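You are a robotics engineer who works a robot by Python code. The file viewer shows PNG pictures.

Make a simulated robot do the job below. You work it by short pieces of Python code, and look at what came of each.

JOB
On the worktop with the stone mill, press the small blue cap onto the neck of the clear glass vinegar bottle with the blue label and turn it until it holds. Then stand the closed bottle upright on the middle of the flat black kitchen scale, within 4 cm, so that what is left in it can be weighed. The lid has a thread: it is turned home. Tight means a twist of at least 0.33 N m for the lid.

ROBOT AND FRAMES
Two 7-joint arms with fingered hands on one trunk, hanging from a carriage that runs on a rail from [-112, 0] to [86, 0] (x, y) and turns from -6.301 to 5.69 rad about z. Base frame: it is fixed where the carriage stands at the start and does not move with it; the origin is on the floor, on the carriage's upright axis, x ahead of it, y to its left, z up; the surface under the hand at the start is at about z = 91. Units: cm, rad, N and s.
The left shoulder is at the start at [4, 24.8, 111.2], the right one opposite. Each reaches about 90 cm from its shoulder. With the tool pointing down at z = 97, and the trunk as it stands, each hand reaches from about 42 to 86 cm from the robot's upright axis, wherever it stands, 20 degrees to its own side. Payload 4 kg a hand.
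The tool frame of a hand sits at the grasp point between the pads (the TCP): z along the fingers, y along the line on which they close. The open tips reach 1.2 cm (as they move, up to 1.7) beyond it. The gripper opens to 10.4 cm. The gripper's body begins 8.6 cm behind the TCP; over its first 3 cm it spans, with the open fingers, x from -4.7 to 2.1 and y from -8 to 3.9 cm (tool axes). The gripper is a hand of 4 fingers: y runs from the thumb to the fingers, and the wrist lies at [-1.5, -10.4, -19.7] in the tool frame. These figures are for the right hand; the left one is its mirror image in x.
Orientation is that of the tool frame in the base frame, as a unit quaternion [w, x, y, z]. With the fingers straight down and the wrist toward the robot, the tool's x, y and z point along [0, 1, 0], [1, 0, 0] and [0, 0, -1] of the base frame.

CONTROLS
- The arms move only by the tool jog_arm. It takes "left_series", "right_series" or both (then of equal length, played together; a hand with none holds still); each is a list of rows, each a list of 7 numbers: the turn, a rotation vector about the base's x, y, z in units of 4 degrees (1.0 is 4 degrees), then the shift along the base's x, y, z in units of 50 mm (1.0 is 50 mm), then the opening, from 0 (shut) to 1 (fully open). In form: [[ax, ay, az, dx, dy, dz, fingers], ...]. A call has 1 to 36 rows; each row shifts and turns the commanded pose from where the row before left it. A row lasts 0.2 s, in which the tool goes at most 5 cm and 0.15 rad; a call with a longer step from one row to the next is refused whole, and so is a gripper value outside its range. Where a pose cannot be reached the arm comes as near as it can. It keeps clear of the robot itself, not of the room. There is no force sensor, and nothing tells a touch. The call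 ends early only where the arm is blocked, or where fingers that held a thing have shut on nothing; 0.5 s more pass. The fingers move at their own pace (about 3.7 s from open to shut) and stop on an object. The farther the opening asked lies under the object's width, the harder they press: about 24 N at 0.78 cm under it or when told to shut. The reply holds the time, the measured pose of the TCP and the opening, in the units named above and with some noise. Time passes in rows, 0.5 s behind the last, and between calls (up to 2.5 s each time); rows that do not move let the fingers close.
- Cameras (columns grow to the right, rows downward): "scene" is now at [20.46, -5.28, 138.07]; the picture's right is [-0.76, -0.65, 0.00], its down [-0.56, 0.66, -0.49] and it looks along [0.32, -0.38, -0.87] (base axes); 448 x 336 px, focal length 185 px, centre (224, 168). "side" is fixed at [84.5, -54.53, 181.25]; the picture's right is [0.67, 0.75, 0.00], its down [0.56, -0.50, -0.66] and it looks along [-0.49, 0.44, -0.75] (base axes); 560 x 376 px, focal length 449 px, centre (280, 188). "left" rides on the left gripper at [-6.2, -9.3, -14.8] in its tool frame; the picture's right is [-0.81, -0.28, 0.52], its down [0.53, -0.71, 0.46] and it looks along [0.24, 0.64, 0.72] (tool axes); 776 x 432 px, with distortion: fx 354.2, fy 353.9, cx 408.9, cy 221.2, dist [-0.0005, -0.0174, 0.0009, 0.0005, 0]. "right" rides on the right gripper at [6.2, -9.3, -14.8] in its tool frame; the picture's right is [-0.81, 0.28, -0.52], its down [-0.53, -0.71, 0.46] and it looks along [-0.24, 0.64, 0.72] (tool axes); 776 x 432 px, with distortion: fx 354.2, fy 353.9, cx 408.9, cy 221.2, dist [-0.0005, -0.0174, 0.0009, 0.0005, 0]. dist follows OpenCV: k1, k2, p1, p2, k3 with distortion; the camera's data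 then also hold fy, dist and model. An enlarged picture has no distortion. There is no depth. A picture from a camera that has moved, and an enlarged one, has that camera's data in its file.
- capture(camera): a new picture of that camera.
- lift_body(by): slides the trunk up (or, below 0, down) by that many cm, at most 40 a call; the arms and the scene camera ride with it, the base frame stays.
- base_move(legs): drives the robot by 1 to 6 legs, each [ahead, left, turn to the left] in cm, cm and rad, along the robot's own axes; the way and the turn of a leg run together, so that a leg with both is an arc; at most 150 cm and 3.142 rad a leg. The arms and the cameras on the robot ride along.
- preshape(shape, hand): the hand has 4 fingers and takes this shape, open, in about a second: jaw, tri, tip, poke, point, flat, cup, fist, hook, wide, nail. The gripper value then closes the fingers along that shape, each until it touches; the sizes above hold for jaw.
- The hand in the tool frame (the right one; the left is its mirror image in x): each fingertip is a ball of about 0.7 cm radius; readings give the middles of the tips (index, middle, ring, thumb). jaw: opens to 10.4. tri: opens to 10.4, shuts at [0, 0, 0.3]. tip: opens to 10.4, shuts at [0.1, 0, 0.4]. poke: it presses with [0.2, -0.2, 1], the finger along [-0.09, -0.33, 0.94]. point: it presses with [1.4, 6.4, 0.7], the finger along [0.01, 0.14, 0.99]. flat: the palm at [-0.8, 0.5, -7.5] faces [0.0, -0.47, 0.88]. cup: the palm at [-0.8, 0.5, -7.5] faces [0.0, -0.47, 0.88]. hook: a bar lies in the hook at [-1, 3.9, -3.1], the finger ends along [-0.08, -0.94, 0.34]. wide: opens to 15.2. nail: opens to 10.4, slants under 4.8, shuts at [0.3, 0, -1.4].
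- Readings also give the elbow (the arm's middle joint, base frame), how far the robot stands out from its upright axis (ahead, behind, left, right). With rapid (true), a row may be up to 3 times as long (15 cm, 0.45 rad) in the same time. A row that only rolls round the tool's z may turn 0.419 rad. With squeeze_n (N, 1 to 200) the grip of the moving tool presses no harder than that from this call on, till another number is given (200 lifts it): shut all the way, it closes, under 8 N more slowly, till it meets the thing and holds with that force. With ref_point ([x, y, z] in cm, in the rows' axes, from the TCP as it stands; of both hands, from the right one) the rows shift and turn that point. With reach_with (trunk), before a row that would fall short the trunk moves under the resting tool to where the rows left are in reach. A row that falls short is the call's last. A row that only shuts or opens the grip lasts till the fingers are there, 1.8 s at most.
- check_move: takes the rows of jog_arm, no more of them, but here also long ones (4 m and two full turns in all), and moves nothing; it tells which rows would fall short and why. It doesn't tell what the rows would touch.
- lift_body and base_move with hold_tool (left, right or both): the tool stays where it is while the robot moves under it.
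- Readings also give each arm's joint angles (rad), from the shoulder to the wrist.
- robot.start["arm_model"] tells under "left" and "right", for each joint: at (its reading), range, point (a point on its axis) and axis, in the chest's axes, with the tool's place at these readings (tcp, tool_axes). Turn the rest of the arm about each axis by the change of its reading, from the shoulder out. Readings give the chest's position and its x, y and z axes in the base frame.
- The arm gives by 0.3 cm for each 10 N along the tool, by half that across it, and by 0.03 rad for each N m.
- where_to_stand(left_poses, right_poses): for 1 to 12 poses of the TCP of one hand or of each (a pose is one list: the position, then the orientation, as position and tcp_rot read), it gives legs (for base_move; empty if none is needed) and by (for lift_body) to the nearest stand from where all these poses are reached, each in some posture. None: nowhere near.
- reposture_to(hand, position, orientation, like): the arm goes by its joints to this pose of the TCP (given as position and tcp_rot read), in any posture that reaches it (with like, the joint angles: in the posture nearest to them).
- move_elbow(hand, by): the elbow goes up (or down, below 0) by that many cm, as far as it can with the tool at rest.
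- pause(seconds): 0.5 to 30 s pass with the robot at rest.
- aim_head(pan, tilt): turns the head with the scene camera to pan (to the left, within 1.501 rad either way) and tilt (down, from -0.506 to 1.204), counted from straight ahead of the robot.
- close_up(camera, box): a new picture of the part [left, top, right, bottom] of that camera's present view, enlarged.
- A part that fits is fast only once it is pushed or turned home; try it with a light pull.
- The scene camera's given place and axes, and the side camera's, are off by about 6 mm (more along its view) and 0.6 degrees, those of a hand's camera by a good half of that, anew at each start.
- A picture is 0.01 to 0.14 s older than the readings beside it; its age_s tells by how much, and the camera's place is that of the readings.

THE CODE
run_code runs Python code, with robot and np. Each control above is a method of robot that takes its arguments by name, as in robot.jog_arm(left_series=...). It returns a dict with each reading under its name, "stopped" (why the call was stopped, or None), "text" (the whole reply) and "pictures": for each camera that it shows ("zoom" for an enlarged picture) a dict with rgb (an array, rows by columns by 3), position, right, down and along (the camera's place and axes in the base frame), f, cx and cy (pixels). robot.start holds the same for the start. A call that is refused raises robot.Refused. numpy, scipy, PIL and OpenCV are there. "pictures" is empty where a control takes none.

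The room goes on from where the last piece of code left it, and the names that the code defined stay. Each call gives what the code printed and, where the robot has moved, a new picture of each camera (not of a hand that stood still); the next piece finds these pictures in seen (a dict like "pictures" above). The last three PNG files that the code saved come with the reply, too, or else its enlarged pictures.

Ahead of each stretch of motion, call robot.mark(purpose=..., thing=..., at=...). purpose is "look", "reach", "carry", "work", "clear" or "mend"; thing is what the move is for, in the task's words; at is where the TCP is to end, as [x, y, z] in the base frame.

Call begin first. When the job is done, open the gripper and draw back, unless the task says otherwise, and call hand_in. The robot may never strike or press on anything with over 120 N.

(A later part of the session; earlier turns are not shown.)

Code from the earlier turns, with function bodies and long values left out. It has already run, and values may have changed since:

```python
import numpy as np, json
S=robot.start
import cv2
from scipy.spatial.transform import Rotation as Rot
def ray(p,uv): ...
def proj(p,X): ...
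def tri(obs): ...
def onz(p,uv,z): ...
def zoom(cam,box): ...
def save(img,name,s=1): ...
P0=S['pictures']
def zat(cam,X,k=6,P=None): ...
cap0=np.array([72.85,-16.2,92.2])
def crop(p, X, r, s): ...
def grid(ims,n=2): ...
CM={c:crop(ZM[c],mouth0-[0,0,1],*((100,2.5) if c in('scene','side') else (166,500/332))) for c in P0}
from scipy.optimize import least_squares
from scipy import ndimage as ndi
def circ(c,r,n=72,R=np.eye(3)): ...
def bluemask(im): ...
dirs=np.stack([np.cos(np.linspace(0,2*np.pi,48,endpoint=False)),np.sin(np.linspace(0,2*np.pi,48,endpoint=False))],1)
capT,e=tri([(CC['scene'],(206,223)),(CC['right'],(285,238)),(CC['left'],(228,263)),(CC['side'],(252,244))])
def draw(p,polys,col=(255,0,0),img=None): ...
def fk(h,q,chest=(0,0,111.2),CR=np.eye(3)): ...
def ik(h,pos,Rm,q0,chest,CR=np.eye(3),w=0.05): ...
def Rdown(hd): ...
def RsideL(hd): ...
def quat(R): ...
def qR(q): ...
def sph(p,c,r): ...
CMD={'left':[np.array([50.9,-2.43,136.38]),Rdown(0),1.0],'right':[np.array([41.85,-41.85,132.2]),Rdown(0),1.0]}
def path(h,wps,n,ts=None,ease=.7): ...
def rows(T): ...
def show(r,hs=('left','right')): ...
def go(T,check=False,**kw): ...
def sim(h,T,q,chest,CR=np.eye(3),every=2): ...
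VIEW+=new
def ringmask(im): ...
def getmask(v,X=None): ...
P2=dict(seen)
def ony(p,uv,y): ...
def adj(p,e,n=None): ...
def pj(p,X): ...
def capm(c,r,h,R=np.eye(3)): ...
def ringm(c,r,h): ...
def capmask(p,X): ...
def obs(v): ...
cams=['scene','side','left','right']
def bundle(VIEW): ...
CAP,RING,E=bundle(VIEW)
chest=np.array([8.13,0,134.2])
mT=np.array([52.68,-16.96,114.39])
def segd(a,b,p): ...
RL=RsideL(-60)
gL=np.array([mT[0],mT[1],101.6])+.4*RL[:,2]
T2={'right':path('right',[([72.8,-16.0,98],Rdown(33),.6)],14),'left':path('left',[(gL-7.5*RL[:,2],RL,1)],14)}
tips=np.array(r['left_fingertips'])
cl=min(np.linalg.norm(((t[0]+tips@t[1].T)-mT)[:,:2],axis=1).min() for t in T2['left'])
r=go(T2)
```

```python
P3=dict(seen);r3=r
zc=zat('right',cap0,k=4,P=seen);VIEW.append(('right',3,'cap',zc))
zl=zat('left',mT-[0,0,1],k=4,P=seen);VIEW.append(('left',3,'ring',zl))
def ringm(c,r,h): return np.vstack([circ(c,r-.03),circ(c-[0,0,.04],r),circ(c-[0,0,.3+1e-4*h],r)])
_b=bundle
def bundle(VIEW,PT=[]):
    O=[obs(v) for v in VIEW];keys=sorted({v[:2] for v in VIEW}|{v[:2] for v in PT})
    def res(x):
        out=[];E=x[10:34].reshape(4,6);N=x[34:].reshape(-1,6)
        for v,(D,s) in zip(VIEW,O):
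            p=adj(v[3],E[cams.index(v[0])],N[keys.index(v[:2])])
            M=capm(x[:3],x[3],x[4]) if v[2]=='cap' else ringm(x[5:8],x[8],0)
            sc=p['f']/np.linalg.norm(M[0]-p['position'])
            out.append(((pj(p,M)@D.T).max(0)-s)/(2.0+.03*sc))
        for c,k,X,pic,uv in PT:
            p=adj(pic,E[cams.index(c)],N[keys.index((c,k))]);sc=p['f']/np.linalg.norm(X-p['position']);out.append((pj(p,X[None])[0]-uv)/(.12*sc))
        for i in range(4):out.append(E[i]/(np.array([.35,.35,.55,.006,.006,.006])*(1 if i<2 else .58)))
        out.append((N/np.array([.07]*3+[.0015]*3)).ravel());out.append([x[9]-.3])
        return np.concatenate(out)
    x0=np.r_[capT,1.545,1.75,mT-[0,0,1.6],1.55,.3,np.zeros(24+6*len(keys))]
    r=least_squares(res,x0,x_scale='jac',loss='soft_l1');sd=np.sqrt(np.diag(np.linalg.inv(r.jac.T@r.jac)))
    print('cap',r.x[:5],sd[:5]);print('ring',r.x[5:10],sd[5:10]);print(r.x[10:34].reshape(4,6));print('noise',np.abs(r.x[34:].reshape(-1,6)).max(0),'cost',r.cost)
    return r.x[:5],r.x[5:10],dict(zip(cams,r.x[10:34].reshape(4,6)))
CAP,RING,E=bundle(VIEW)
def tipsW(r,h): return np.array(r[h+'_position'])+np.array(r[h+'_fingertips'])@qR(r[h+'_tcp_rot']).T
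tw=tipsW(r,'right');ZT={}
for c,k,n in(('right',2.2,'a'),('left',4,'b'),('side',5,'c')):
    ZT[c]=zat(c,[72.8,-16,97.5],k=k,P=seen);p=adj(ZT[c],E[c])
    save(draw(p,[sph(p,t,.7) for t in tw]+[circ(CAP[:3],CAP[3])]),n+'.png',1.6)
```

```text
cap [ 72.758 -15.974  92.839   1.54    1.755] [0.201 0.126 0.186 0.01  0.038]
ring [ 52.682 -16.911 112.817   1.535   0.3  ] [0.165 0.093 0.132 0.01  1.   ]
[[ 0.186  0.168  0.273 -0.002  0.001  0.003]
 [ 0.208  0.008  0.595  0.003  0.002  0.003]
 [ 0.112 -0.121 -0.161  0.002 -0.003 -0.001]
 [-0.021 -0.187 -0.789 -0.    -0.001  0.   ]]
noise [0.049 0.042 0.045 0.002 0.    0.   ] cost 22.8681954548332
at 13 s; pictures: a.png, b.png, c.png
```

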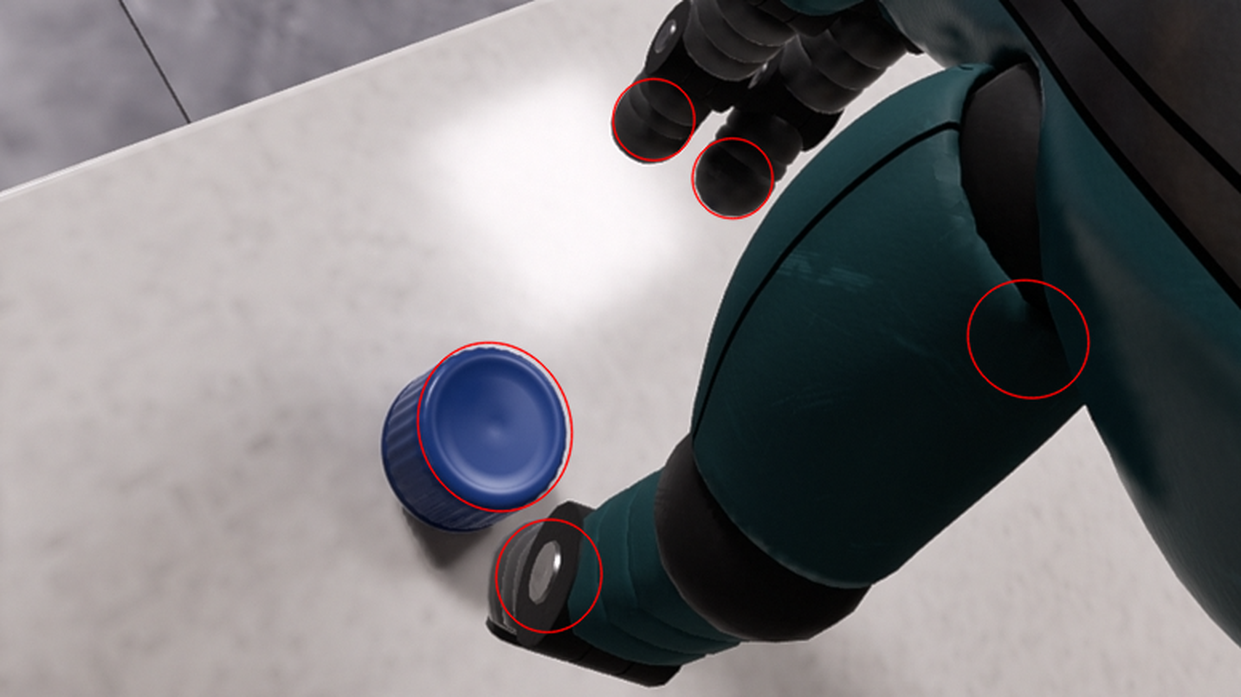

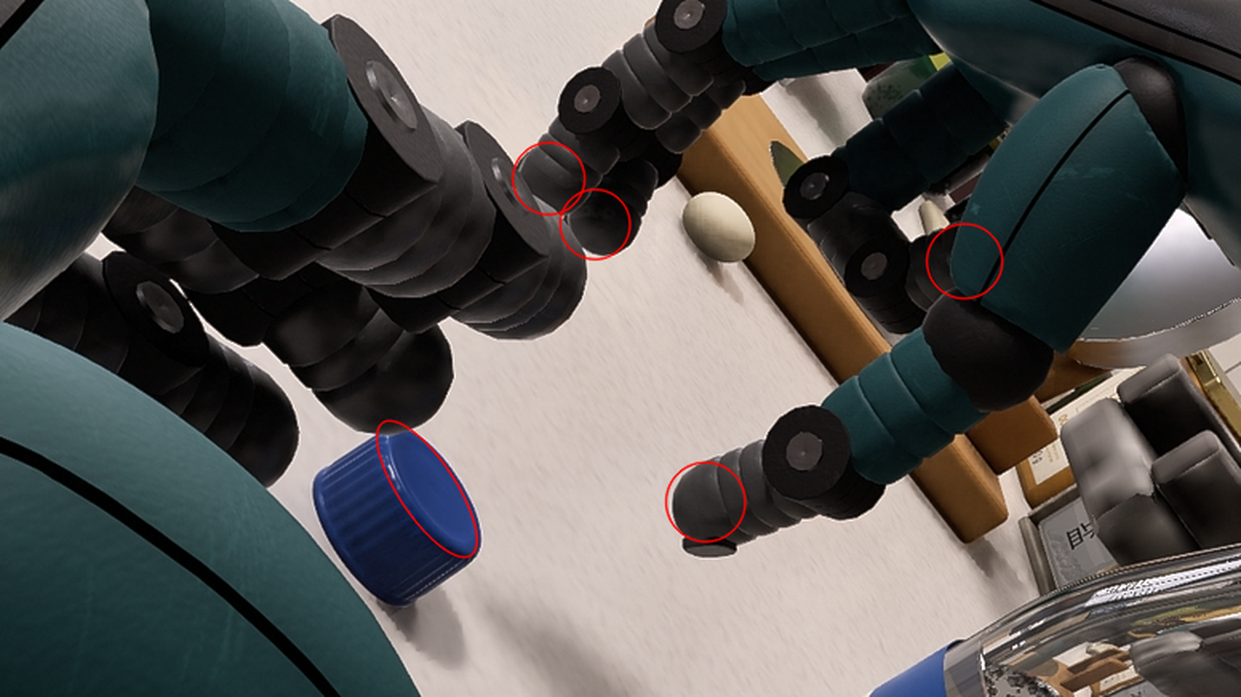

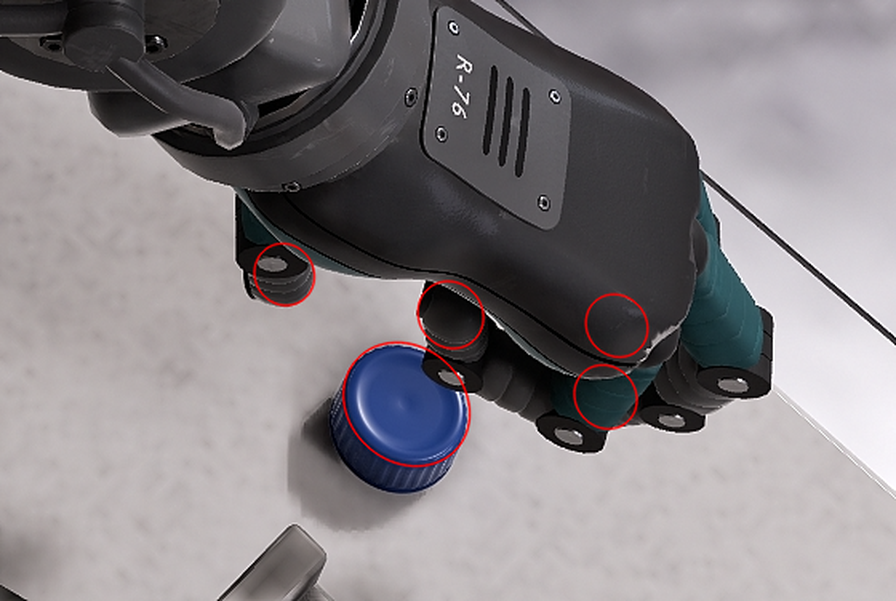

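```python
PT=[('right',3,tw[0],ZT['right'],np.array([652,122])/1.6),('right',3,tw[1],ZT['right'],np.array([734,177])/1.6),('left',3,tw[1],ZT['left'],np.array([599,222])/1.6),('left',3,tw[3],ZT['left'],np.array([711,505])/1.6)]
CAP,RING,E=bundle(VIEW,PT)
g=CAP[:3]-[0,0,.40]-.1*Rdown(33)[:,1]-np.array([0,.1,.2])
print(g)
robot.mark(purpose='reach',thing='small blue cap',at=[float(v) for v in g])
T=path('right',[(g,Rdown(33),.48)],6);T+=[(g,Rdown(33),0.)]
r=go({'right':T})
```

```text
cap [ 72.755 -15.964  92.811   1.54    1.755] [0.117 0.067 0.127 0.009 0.038]
ring [ 52.682 -16.903 112.794   1.535   0.3  ] [0.107 0.058 0.094 0.01  1.   ]
[[ 0.179  0.176  0.288 -0.002  0.001  0.003]
 [ 0.214  0.015  0.627  0.003  0.002  0.003]
 [ 0.099 -0.118 -0.152  0.001 -0.003 -0.   ]
 [-0.038 -0.184 -0.768 -0.    -0.001  0.   ]]
noise [0.051 0.041 0.044 0.002 0.    0.   ] cost 23.178083119877257
[ 72.671 -16.118  92.211]
t 16.1 stopped None chest [8.13, 0.0, 134.12]
left [49.2, -10.71, 101.71] err [0.07 0.1  0.11] rot err deg [ 0.59  0.22 -0.52] w 10.38 elbow [5.89, 26.73, 102.55]
   q [-0.257, 0.124, -0.796, 1.876, -1.557, -0.386, 3.016] tips [[-0.69, 5.81, 0.35], [1.14, 5.86, 0.39], [2.85, 5.99, -0.01], [-0.02, -5.89, 0.14]]
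right [72.62, -16.05, 92.51] err [-0.05  0.07  0.3 ] rot err deg [-0.14  0.47 -0.13] w 2.11 elbow [37.08, -42.16, 122.17]
   q [1.117, 0.66, -1.48, 1.326, 1.155, -0.672, 0.183] tips [[0.95, 1.54, 0.44], [-0.92, 1.88, 0.41], [-2.44, -0.7, -6.1], [-0.05, -2.1, 0.24]]
at 16 s; pictures: scene, right, side
```

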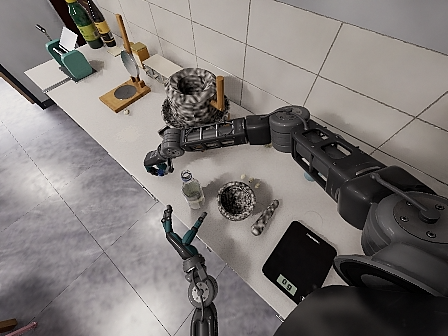

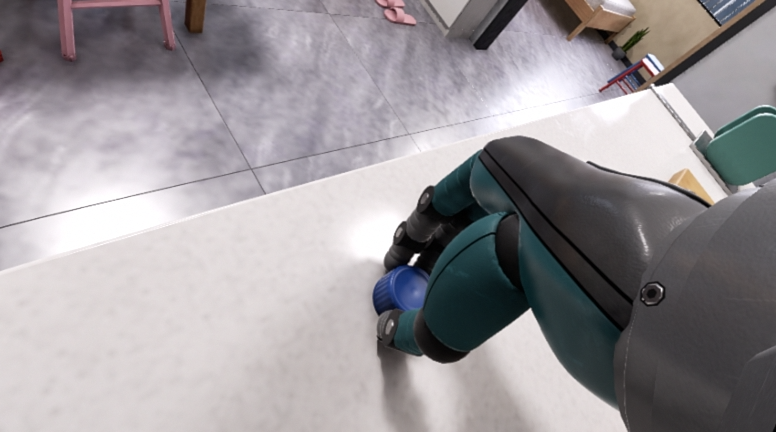

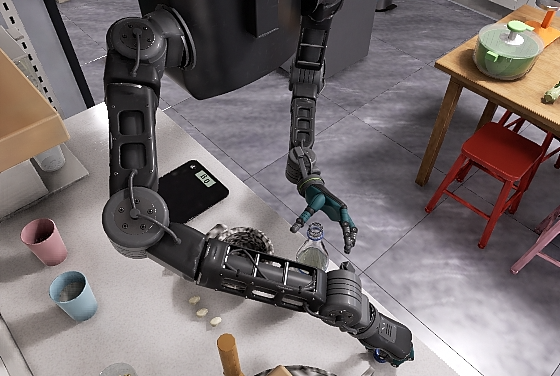

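```python
r4=r;tw=tipsW(r,'right');ZT={};ims=[]
for c,k in(('right',3),('left',6),('side',6),('scene',6)):
    ZT[c]=zat(c,[72.8,-16,92.3],k=k);p=adj(ZT[c],E[c])
    im=draw(p,[sph(p,t,.7) for t in tw[[0,1,3]]]+[circ(CAP[:3],CAP[3]-.1),circ(CAP[:3]-[0,0,1.755],CAP[3])])
    pad=np.zeros((440,776,3),np.uint8);pad[:im.shape[0],:im.shape[1]]=im;ims.append(pad)
save(grid(ims),'a.png')
mT[:2]=RING[:2];mT[2]=114.37
for a in(-65,-70,-75,-80,-90,-100):
    RL=RsideL(a);gL=np.array([mT[0],mT[1],101.6])+.3*RL[:,2]
    T=path('left',[(gL,RL,1)],8);print(a);go({'left':T},check=True);sim('left',T,r['left_joint angles'],chest,every=8)
```

```text
-65
every row is in reach
left fingertips at the last pose, as now bent (base frame): [[58.2, -14.8, 102.4], [58.3, -14.8, 100.7], [58.3, -14.4, 99.0], [47.5, -19.6, 101.8]]
0 [ 49.1 -10.8 101.6] 0.57 [-0.3   0.08 -0.75  1.88 -1.57 -0.34  2.98] el [  5.  25. 102.] wr [ 30.   1. 101.]
8 [ 52.8 -17.2 101.6] 0.13 [-0.15 -0.07 -0.76  1.67 -1.57 -0.26  2.98] el [  9.  21. 102.] wr [ 35.  -4. 100.]
-70
every row is in reach
left fingertips at the last pose, as now bent (base frame): [[58.4, -15.3, 102.4], [58.5, -15.3, 100.7], [58.5, -14.9, 99.0], [47.3, -19.1, 101.8]]
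0 [ 49.1 -10.8 101.6] 0.57 [-0.3   0.08 -0.75  1.88 -1.57 -0.34  2.98] el [  5.  25. 102.] wr [ 30.   1. 101.]
8 [ 52.8 -17.2 101.6] 0.0 [-0.13 -0.04 -0.74  1.68 -1.45 -0.16  2.9 ] el [ 10.  21. 102.] wr [ 36.  -2. 100.]
-75
every row is in reach
left fingertips at the last pose, as now bent (base frame): [[58.4, -15.8, 102.4], [58.6, -15.9, 100.7], [58.5, -15.4, 99.0], [47.1, -18.6, 101.8]]
0 [ 49.1 -10.8 101.6] 0.57 [-0.3   0.08 -0.75  1.88 -1.57 -0.34  2.98] el [  5.  25. 102.] wr [ 30.   1. 101.]
8 [ 52.8 -17.2 101.6] 0.0 [-0.03  0.06 -0.81  1.68 -1.26 -0.15  2.85] el [ 13.  25. 102.] wr [ 38.  -1. 100.]
-80
every row is in reach
left fingertips at the last pose, as now bent (base frame): [[58.5, -16.3, 102.4], [58.6, -16.4, 100.7], [58.6, -16.0, 99.0], [46.9, -18.2, 101.8]]
0 [ 49.1 -10.8 101.6] 0.57 [-0.3   0.08 -0.75  1.88 -1.57 -0.34  2.98] el [  5.  25. 102.] wr [ 30.   1. 101.]
8 [ 52.7 -17.2 101.6] 0.0 [ 0.06  0.14 -0.87  1.68 -1.16 -0.13  2.87] el [ 16.  27. 102.] wr [ 39.   0. 100.]
-90
every row is in reach
left fingertips at the last pose, as now bent (base frame): [[58.5, -17.3, 102.4], [58.6, -17.4, 100.7], [58.7, -17.0, 99.0], [46.8, -17.1, 101.8]]
0 [ 49.1 -10.8 101.6] 0.57 [-0.3   0.08 -0.75  1.88 -1.57 -0.34  2.98] el [  5.  25. 102.] wr [ 30.   1. 101.]
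8 [ 52.7 -17.2 101.6] 0.0 [ 0.2   0.24 -0.94  1.64 -1.08  0.    2.95] el [ 20.  30. 103.] wr [ 42.   3. 100.]
-100
every row is in reach
left fingertips at the last pose, as now bent (base frame): [[58.3, -18.3, 102.4], [58.4, -18.4, 100.7], [58.5, -18.0, 99.0], [46.8, -16.1, 101.8]]
0 [ 49.1 -10.8 101.6] 0.57 [-0.3   0.08 -0.75  1.88 -1.57 -0.34  2.98] el [  5.  25. 102.] wr [ 30.   1. 101.]
8 [ 52.6 -17.2 101.6] 0.0 [ 0.29  0.26 -0.95  1.57 -1.03  0.2   2.98] el [ 23.  31. 104.] wr [ 46.   4. 100.]
at 16 s; pictures: scene, side, a.png
```

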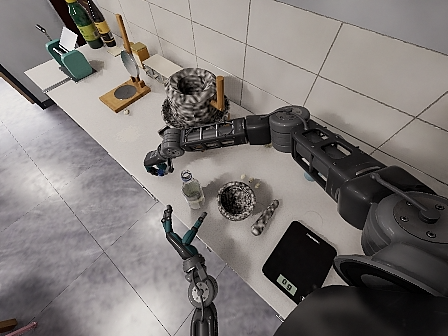

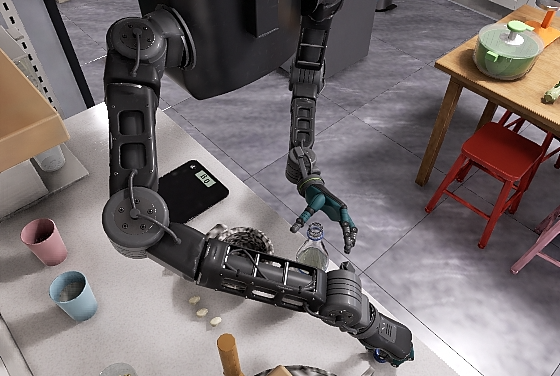

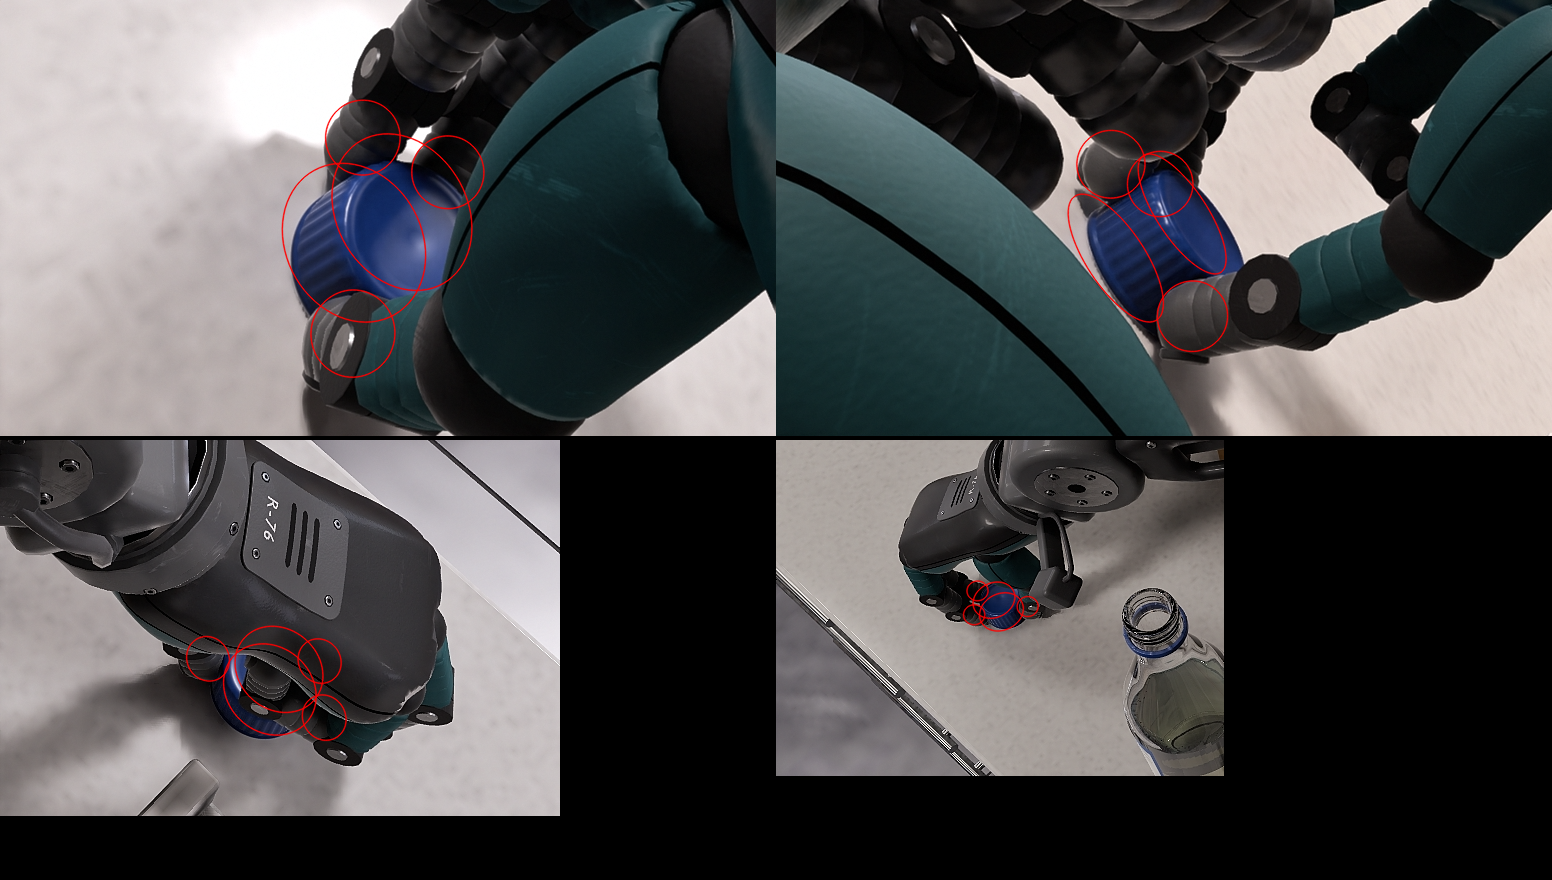

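```python
def rebase(r,hs=('left','right')):
    for h in hs:CMD[h][0]=np.array(r[h+'_position']);CMD[h][1]=qR(r[h+'_tcp_rot'])
rebase(r)
RL=RsideL(-76);gL=np.array([mT[0],mT[1],101.6])+.15*RL[:,2]
def hold(t,n):return [t]*n
def mk(hd):
    p=CMD['right'][0]
    Tr=path('right',[([p[0],p[1],106],Rdown(33),0),([p[0]-2,p[1],117.5],Rdown(45),0),([60,-16.7,120],Rdown(45+(hd-45)*.55),0),([mT[0]-.25,mT[1]-.1,117.3],Rdown(hd),0)],26,ts=[.2,.37,.7,1],ease=.6)
    Tl=path('left',[(gL-3.5*RL[:,2],RsideL(-73),1),(gL,RL,1)],11);Tl=hold(Tl[0],7)+Tl
    Tl+=[(gL,RL,g) for g in np.linspace(1,.8,9)[1:]]
    return Tr,Tl
for hd in(120,135,150):
    Tr,Tl=mk(hd);print(hd,len(Tr),len(Tl),np.abs(np.array(rows(Tr))).max(0));go({'right':Tr,'left':Tl},check=True)
    X=np.array([mT[0],mT[1],114.5])
    go({'right':Tr[::2]+[(X,Rdown(hd-a),0) for a in range(0,271,15)]},check=True)
```

```text
120 27 27 [0.007 0.022 1.56  0.372 0.026 0.742 0.   ]
every row is in reach
left fingertips at the last pose, as now bent (base frame): [[58.3, -15.8, 102.3], [58.5, -15.9, 100.6], [58.5, -15.5, 98.9], [47.0, -18.6, 101.7]]
right fingertips at the last pose, as now bent (base frame): [[50.9, -16.2, 116.8], [52.3, -15.0, 116.8], [55.0, -16.4, 123.3], [53.6, -18.8, 116.9]]
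right hand would fall short: row 31, 32 (row 31: joint 3, 7 at its end (1 is at the shoulder); short by 0.2 cm and 0.209 rad; another posture of the arm reaches the last pose; with reach_with the robot looks for a place from which the rows are in reach)
right fingertips at the last pose, as now bent (base frame): [[51.9, -18.5, 114.0], [50.6, -17.1, 114.0], [52.1, -14.4, 120.5], [54.5, -15.8, 114.1]]
135 27 27 [0.007 0.022 1.872 0.372 0.026 0.742 0.   ]
every row is in reach
left fingertips at the last pose, as now bent (base frame): [[58.3, -15.8, 102.3], [58.5, -15.9, 100.6], [58.5, -15.5, 98.9], [47.0, -18.6, 101.7]]
right fingertips at the last pose, as now bent (base frame): [[50.8, -16.6, 116.8], [51.8, -15.1, 116.8], [54.8, -15.8, 123.3], [54.0, -18.5, 116.9]]
right hand would fall short: row 32 (row 32: joint 3, 7 at its end (1 is at the shoulder); short by 0.1 cm and 0.209 rad; another posture of the arm reaches the last pose; with reach_with the robot looks for a place from which the rows are in reach)
right fingertips at the last pose, as now bent (base frame): [[52.3, -18.6, 114.0], [50.7, -17.7, 114.0], [51.5, -14.7, 120.5], [54.1, -15.4, 114.1]]
150 27 27 [0.007 0.022 2.185 0.372 0.026 0.742 0.   ]
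every row is in reach
left fingertips at the last pose, as now bent (base frame): [[58.3, -15.8, 102.3], [58.5, -15.9, 100.6], [58.5, -15.5, 98.9], [47.0, -18.6, 101.7]]
right fingertips at the last pose, as now bent (base frame): [[50.7, -17.1, 116.8], [51.3, -15.3, 116.8], [54.4, -15.2, 123.3], [54.3, -18.0, 116.9]]
every row is in reach
right fingertips at the last pose, as now bent (base frame): [[52.8, -18.7, 114.0], [51.0, -18.2, 114.0], [50.9, -15.1, 120.5], [53.7, -15.1, 114.1]]
at 16 s; pictures: scene, side
```

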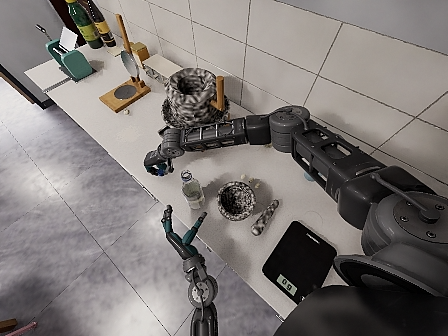

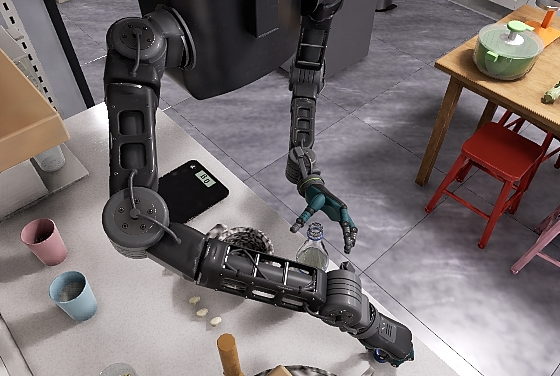

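```python
Tr,Tl=mk(145)
robot.mark(purpose='carry',thing='small blue cap',at=[float(v) for v in Tr[-1][0]])
Tr+=[Tr[-1]];Tl+=[(gL,RL,0.)]
r=go({'right':Tr,'left':Tl})
```

```text
t 23.9 stopped None chest [8.16, -0.01, 134.1]
left [52.71, -16.91, 101.76] err [-0.01  0.14  0.16] rot err deg [-0.07 -0.36  0.25] w 5.44 elbow [13.21, 25.23, 101.68]
   q [-0.03, 0.075, -0.806, 1.691, -1.222, -0.138, 2.819] tips [[-0.56, 3.6, 0.39], [1.02, 3.66, 0.43], [2.86, 3.77, 0.0], [0.04, -3.69, 0.23]]
right [52.52, -17.17, 117.15] err [ 0.09 -0.17 -0.15] rot err deg [ 0.35  0.31 -0.08] w 1.86 elbow [36.28, -45.63, 129.79]
   q [1.347, 0.784, -1.208, 1.667, 2.101, -1.813, -1.529] tips [[0.82, 1.42, 0.41], [-0.84, 1.77, 0.41], [-2.52, -0.44, -6.59], [0.07, -1.97, 0.31]]
at 24 s; pictures: scene, right, left, side
```

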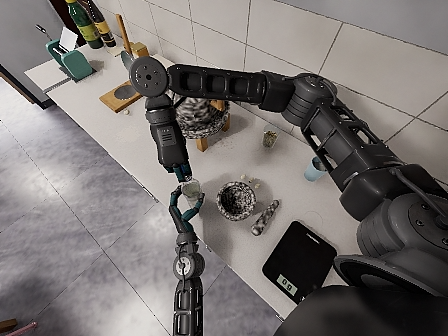

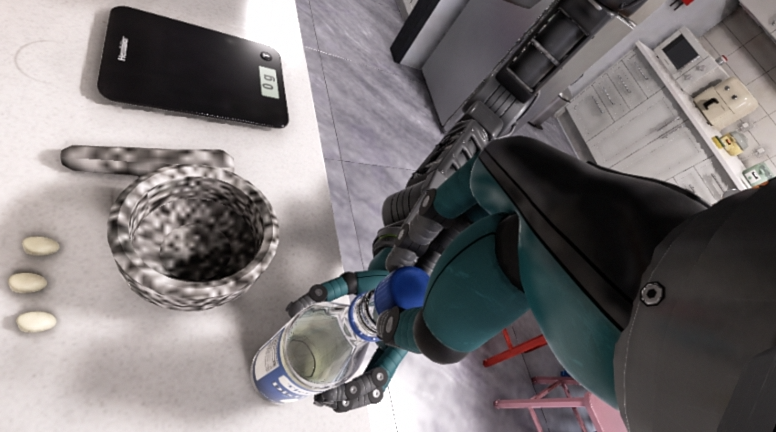

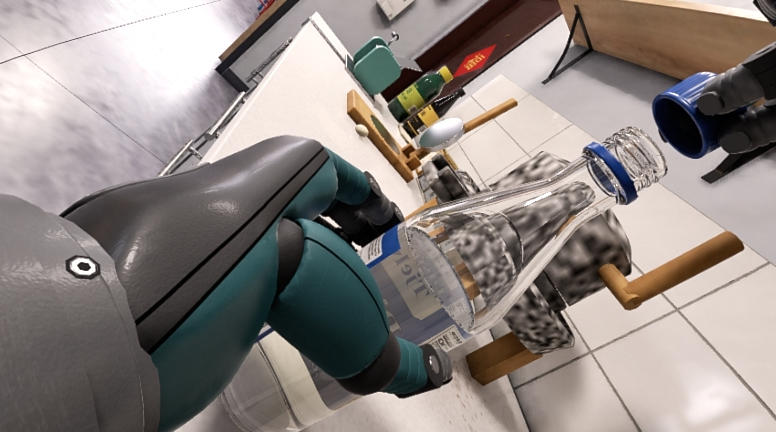

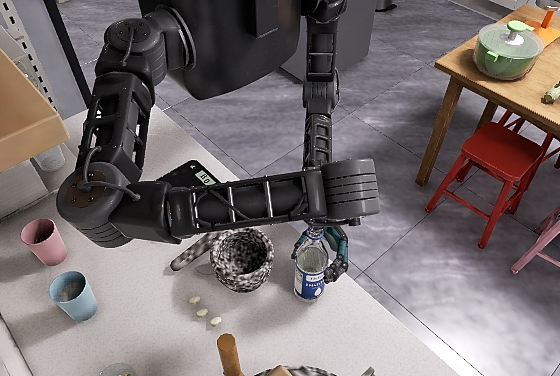

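```python
r5=r;P5=dict(seen)
def upright(p,X,half=3.5,N=700):
    o=p['position'];a=np.array(X)-o;d=np.linalg.norm(a);a/=d;rt=np.cross(a,[0,0,1.]);rt/=np.linalg.norm(rt);dn=np.cross(a,rt)
    q=dict(position=o,right=rt,down=dn,along=a,f=N/2/half*d,cx=N/2,cy=N/2)
    u,v=np.meshgrid(np.arange(N)+.5,np.arange(N)+.5);D=a+((u-N/2)/q['f'])[...,None]*rt+((v-N/2)/q['f'])[...,None]*dn
    uv=(pj(p,o+D.reshape(-1,3)).reshape(N,N,2)-.5).astype(np.float32)
    q['rgb']=cv2.remap(p['rgb'],uv[...,0],uv[...,1],cv2.INTER_CUBIC);return q
def zbox(cam,X,rad):
    p=robot.capture(camera=cam)['pictures'][cam];uv=proj(p,sph(p,X,rad));H,W=p['rgb'].shape[:2]
    a=np.clip(uv.min(0),0,[W,H]);b=np.clip(uv.max(0),0,[W,H]);return zoom(cam,[a[0],a[1],b[0],b[1]])
def view(cam,X,half=3.5,N=700): return upright(adj(zbox(cam,X,half),E[cam]),X,half,N)
def gam(im,g=.6):return (255*(im/255.)**g).astype(np.uint8)
U={c:view(c,mT+[0,0,.6]) for c in cams}
Rr=qR(r['right_tcp_rot']);capW=np.array(r['right_position'])+Rr@[-.35,-.15,-.3]
save(grid([draw(U[c],[circ(capW,1.42),circ(capW-[0,0,1.755],1.54),circ(mT-[0,0,.08],1.25),circ(RING[:3]-[0,0,.3],1.535)],img=gam(U[c]['rgb'])) for c in cams]),'a.png')
```

```text
at 24 s; pictures: a.png
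```

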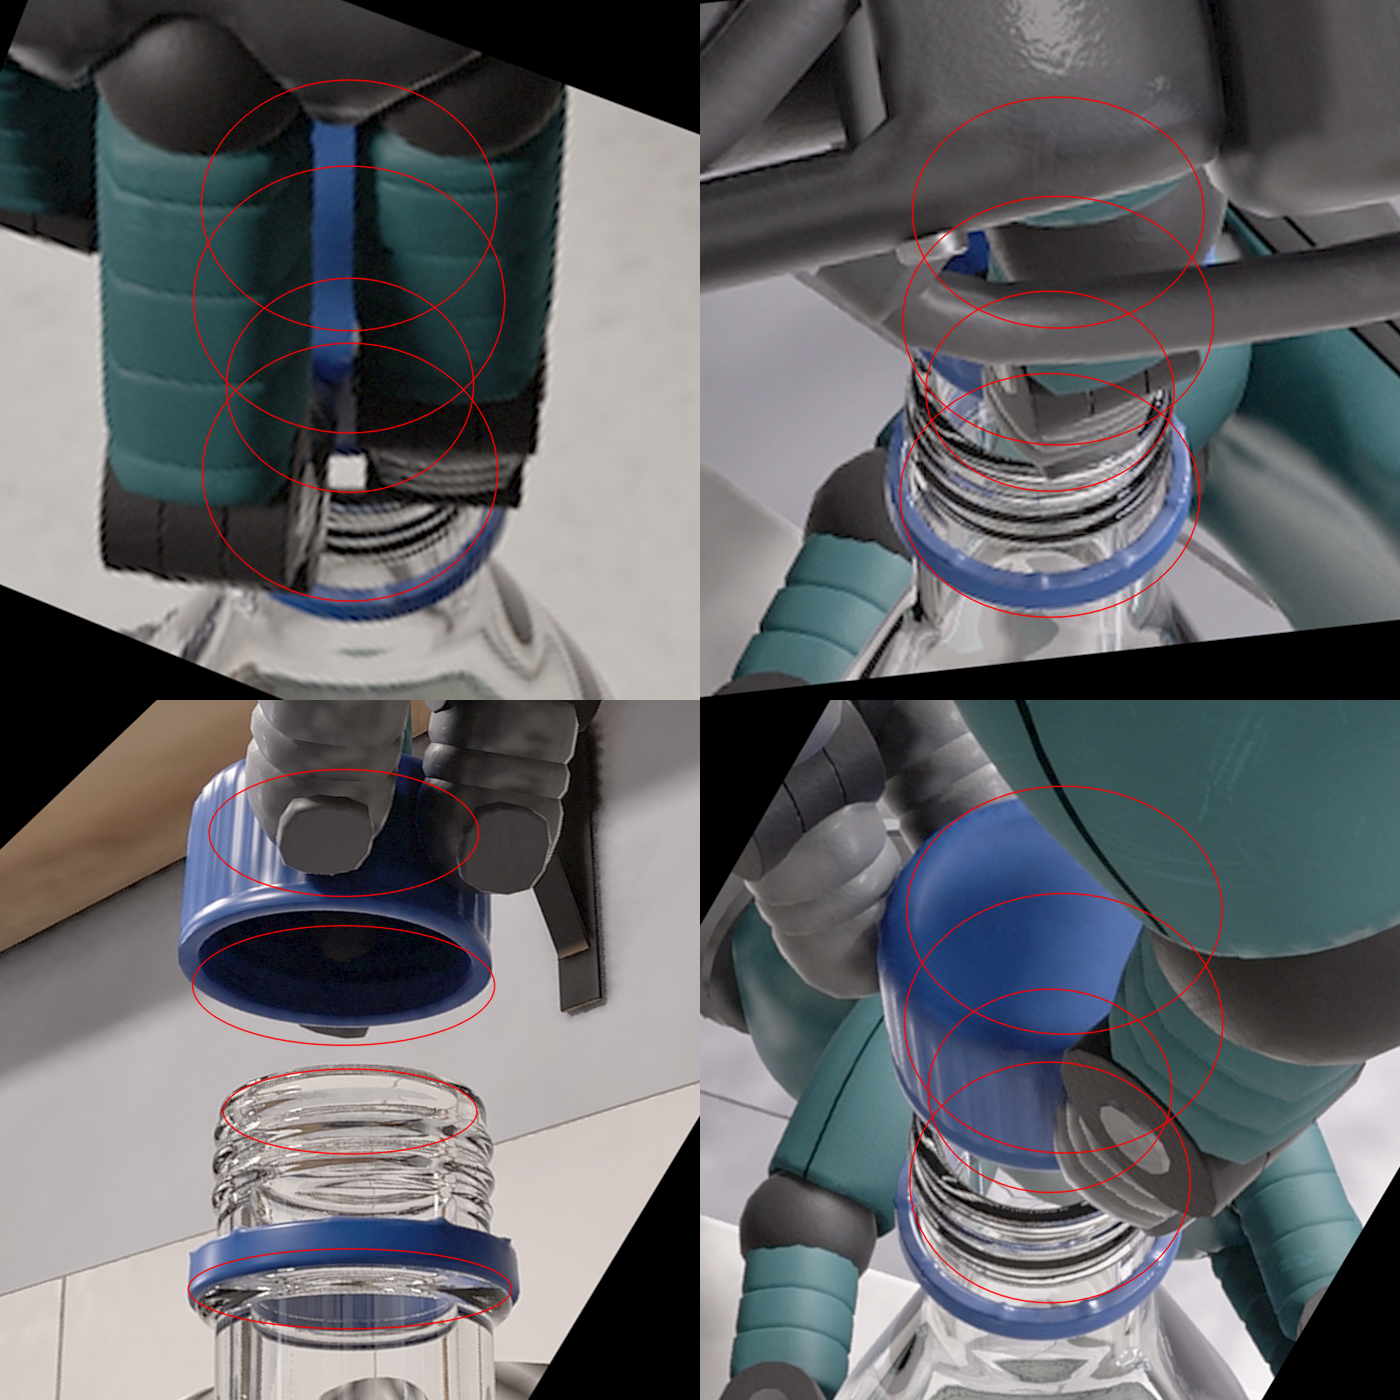

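```python
def hullmask(p,M,grow):
    k=np.zeros(p['rgb'].shape[:2],np.uint8);cv2.fillConvexPoly(k,cv2.convexHull(pj(p,M).astype(np.int32)),1);return ndi.binary_dilation(k,iterations=grow)
def blue2(im):
    im=cv2.GaussianBlur(im,(0,0),1.2).astype(float);return ndi.binary_opening((im[...,2]-im[...,0]>10+.16*im[...,0])&(im[...,2]-im[...,1]>7),iterations=1)
def dsel(a0,a1):
    a=np.radians(np.arange(a0,a1+.1,5));return np.stack([np.cos(a),np.sin(a)],1)   # 0 right, 90 down
def supp(p,M,D,grow=35,cut=None):
    m=blue2(p['rgb'])&hullmask(p,M,grow)
    if cut is not None:m&=cut
    l,n=ndi.label(m);s=ndi.sum(m,l,range(1,n+1));m=np.isin(l,1+np.where(s>600)[0])
    pts=np.argwhere(m)[:,::-1]+.5;return (pts@D.T).max(0)-.7,m
def tilt(x):return Rot.from_rotvec([x[0],x[1],0]).as_matrix()
yy,xx=np.mgrid[:700,:700]
Mc=capm(capW,1.54,1.755);Mr=ringm(RING[:3],1.535,0)
oc=[('left',dsel(0,235)),('right',dsel(95,255))]
oc=[(c,D,supp(U[c],Mc,D,cut=(yy<472)&~((yy>430)&(xx<225)))[0]) for c,D in oc]
inner=np.array([(197,255),(230,227),(300,211),(340,210),(400,219),(450,239),(472,267),(450,294),(400,309),(340,313),(270,304),(220,283)],float)
def cdist(p,pts,c,rad,R):
    C=pj(p,circ(c,rad,360,R)).astype(np.float32);return np.array([cv2.pointPolygonTest(C,(float(a),float(b)),True) for a,b in pts])
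def res(x):
    R=tilt(x[3:5]);M=capm(x[:3]+R[:,2]*.88,1.54,1.755,R)
    return np.concatenate([(pj(U[c],M)@D.T).max(0)-s for c,D,s in oc])
f=least_squares(res,np.r_[capW-[0,0,.88],0,0],loss='soft_l1');xc=f.x;print('cap mid',xc[:3],'tilt',np.degrees(xc[3:]),np.std(f.fun))
orr=[('left',dsel(175,365)),('right',dsel(10,185)),('side',dsel(0,180))]
orr=[(c,D,supp(U[c],Mr,D,grow=50,cut=(yy>475) if c!='side' else (yy>420))[0]) for c,D in orr]
for sel in([0,1],[0,1,2],[0]):
    f=least_squares(lambda x:np.concatenate([(pj(U[c],ringm(x,1.535,0))@D.T).max(0)-s for c,D,s in [orr[i] for i in sel]]),RING[:3],loss='soft_l1');print('ring',sel,f.x,np.std(f.fun))
    if sel==[0,1]:xr=f.x
R=tilt(xc[3:5])
print('cap in tool',Rr.T@(xc[:3]-r['right_position']),Rr.T@R[:,2])
save(np.hstack([draw(U[c],[circ(xc[:3]+.76*R[:,2],1.54,R=R),circ(xc[:3]-.875*R[:,2],1.54,R=R),circ(xc[:3]-.875*R[:,2],1.36,R=R),circ(xr,1.535),circ(xr-[0,0,.3],1.535),circ(xr+[0,0,1.5],1.25)],img=gam(U[c]['rgb'])) for c in('left','right')]),'a.png')
B={c:view(c,[52.7,-16.9,101],half=13) for c in('side','left','right','scene')}
save(grid([draw(B[c],[circ([52.68,-16.9,91.3],3.25),circ([52.68,-16.9,103],3.25),circ(RING[:3],1.535)]) for c in B]),'b.png')
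```

```text
cap mid [ 52.878 -16.96  116.705] tilt [-3.847 -6.635] 13.086509265120895
ring [0, 1] [ 52.875 -17.204 112.91 ] 9.758972989991252
ring [0, 1, 2] [ 52.658 -16.967 112.819] 13.20503927614894
ring [0] [ 52.567 -16.825 112.767] 1.7225881899597209
cap in tool [-0.376 -0.176  0.444] [ 0.01   0.141 -0.99 ]
at 24 s; pictures: a.png, b.png
```

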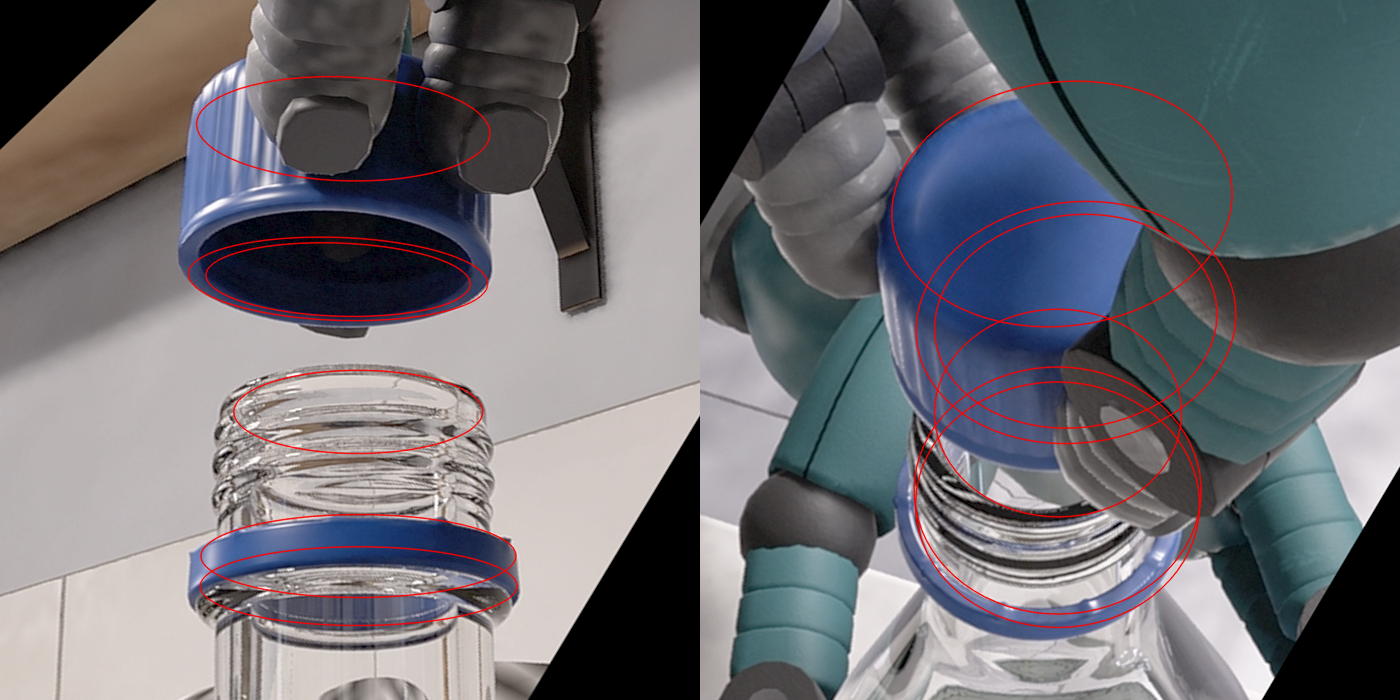

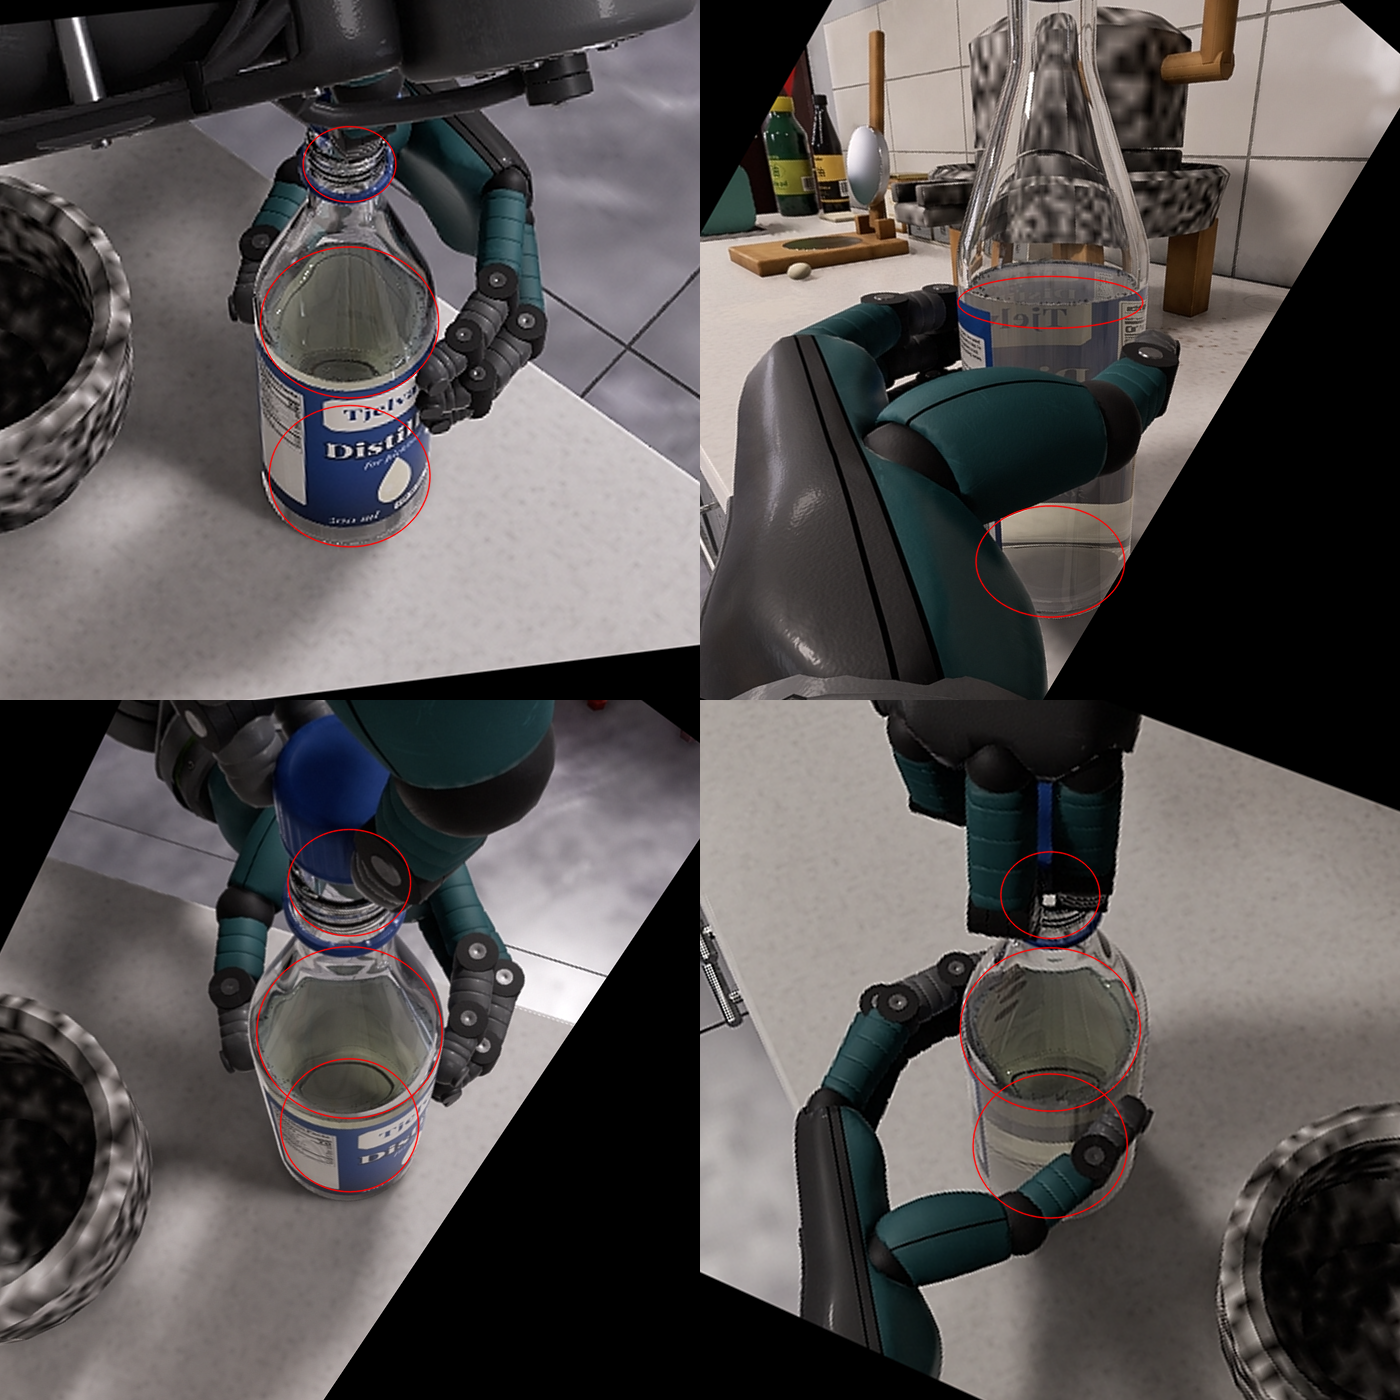

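```python
def sh(p,d):q=dict(p);q['position']=p['position']+d;return q
def capm2(mid,R,r=1.54,h=1.755):
    u=R[:,2];t=mid+u*h/2;b=mid-u*h/2
    return np.vstack([circ(t,r-.15,R=R),circ(t-.04*u,r-.05,R=R),circ(t-.14*u,r,R=R),circ(b+.1*u,r+.02,R=R),circ(b,r-.04,R=R)])
def res(x):
    R=tilt(x[3:5]);M=capm2(x[:3],R);V=dict(U);V['right']=sh(U['right'],x[8:11])
    o=[(pj(V[c],M)@D.T).max(0)-s for c,D,s in oc]+[((pj(V[c],ringm(x[5:8],1.535,0))@D.T).max(0)-s)*(.3 if c=='side' else 1) for c,D,s in orr]
    o.append(2*cdist(V['left'],inner,x[:3]-.85*R[:,2],x[11],R));o.append(x[8:11]*3)
    return np.concatenate(o)
f=least_squares(res,np.r_[capW-[0,0,.88],0,0,52.57,-16.82,112.77,0,0,0,1.36],loss='soft_l1',diff_step=None,jac=lambda x:np.stack([(res(x+1e-3*e)-res(x-1e-3*e))/2e-3 for e in np.eye(len(x))],1))
x=f.x;xc=x[:5];xr=x[5:8];dR=x[8:11];R=tilt(xc[3:5]);print('cap',xc[:3],np.degrees(xc[3:]),'ring',xr,'shift',dR,x[11],np.std(f.fun))
print('cap in tool',Rr.T@(xc[:3]-dR-r['right_position']),Rr.T@R[:,2])
V=dict(U);V['right']=sh(U['right'],dR);tw=tipsW(r,'right')+dR
save(np.hstack([draw(V[c],[circ(xc[:3]+.76*R[:,2],1.54,R=R),circ(xc[:3]-.82*R[:,2],1.54,R=R),circ(xc[:3]-.85*R[:,2],x[11],R=R),circ(xr,1.535),circ(xr-[0,0,.3],1.535),circ(xr+[0,0,1.5],1.25)]+[sph(V[c],t,.7) for t in tw[[0,1,3]]],img=gam(U[c]['rgb'])) for c in('left','right')]),'a.png')
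for rr in (S,r3,r4,r5):
    p,Rk,_=fk('right',rr['right_joint angles'],rr['chest position']);print('fk-reading',p-rr['right_position'],np.degrees(Rot.from_matrix(Rk@qR(rr['right_tcp_rot']).T).as_rotvec()))
```

```text
cap [ 52.704 -16.776 116.683] [ 0.98  -1.415] ring [ 52.553 -16.806 112.762] shift [-0.202  0.653 -0.253] 1.362513969889989 2.7971394188644285
cap in tool [-0.01  -0.466  0.21 ] [ 0.026  0.018 -0.999]
fk-reading [-0.053  0.033  0.089] [-0.069  0.061  0.007]
fk-reading [ 0.083 -0.092 -0.016] [ 0.089 -0.069 -0.022]
fk-reading [-0.063 -0.184 -0.203] [ 0.014  0.046 -0.055]
fk-reading [ 0.006 -0.087 -0.082] [-0.162  0.097 -0.171]
at 24 s; pictures: a.png
```

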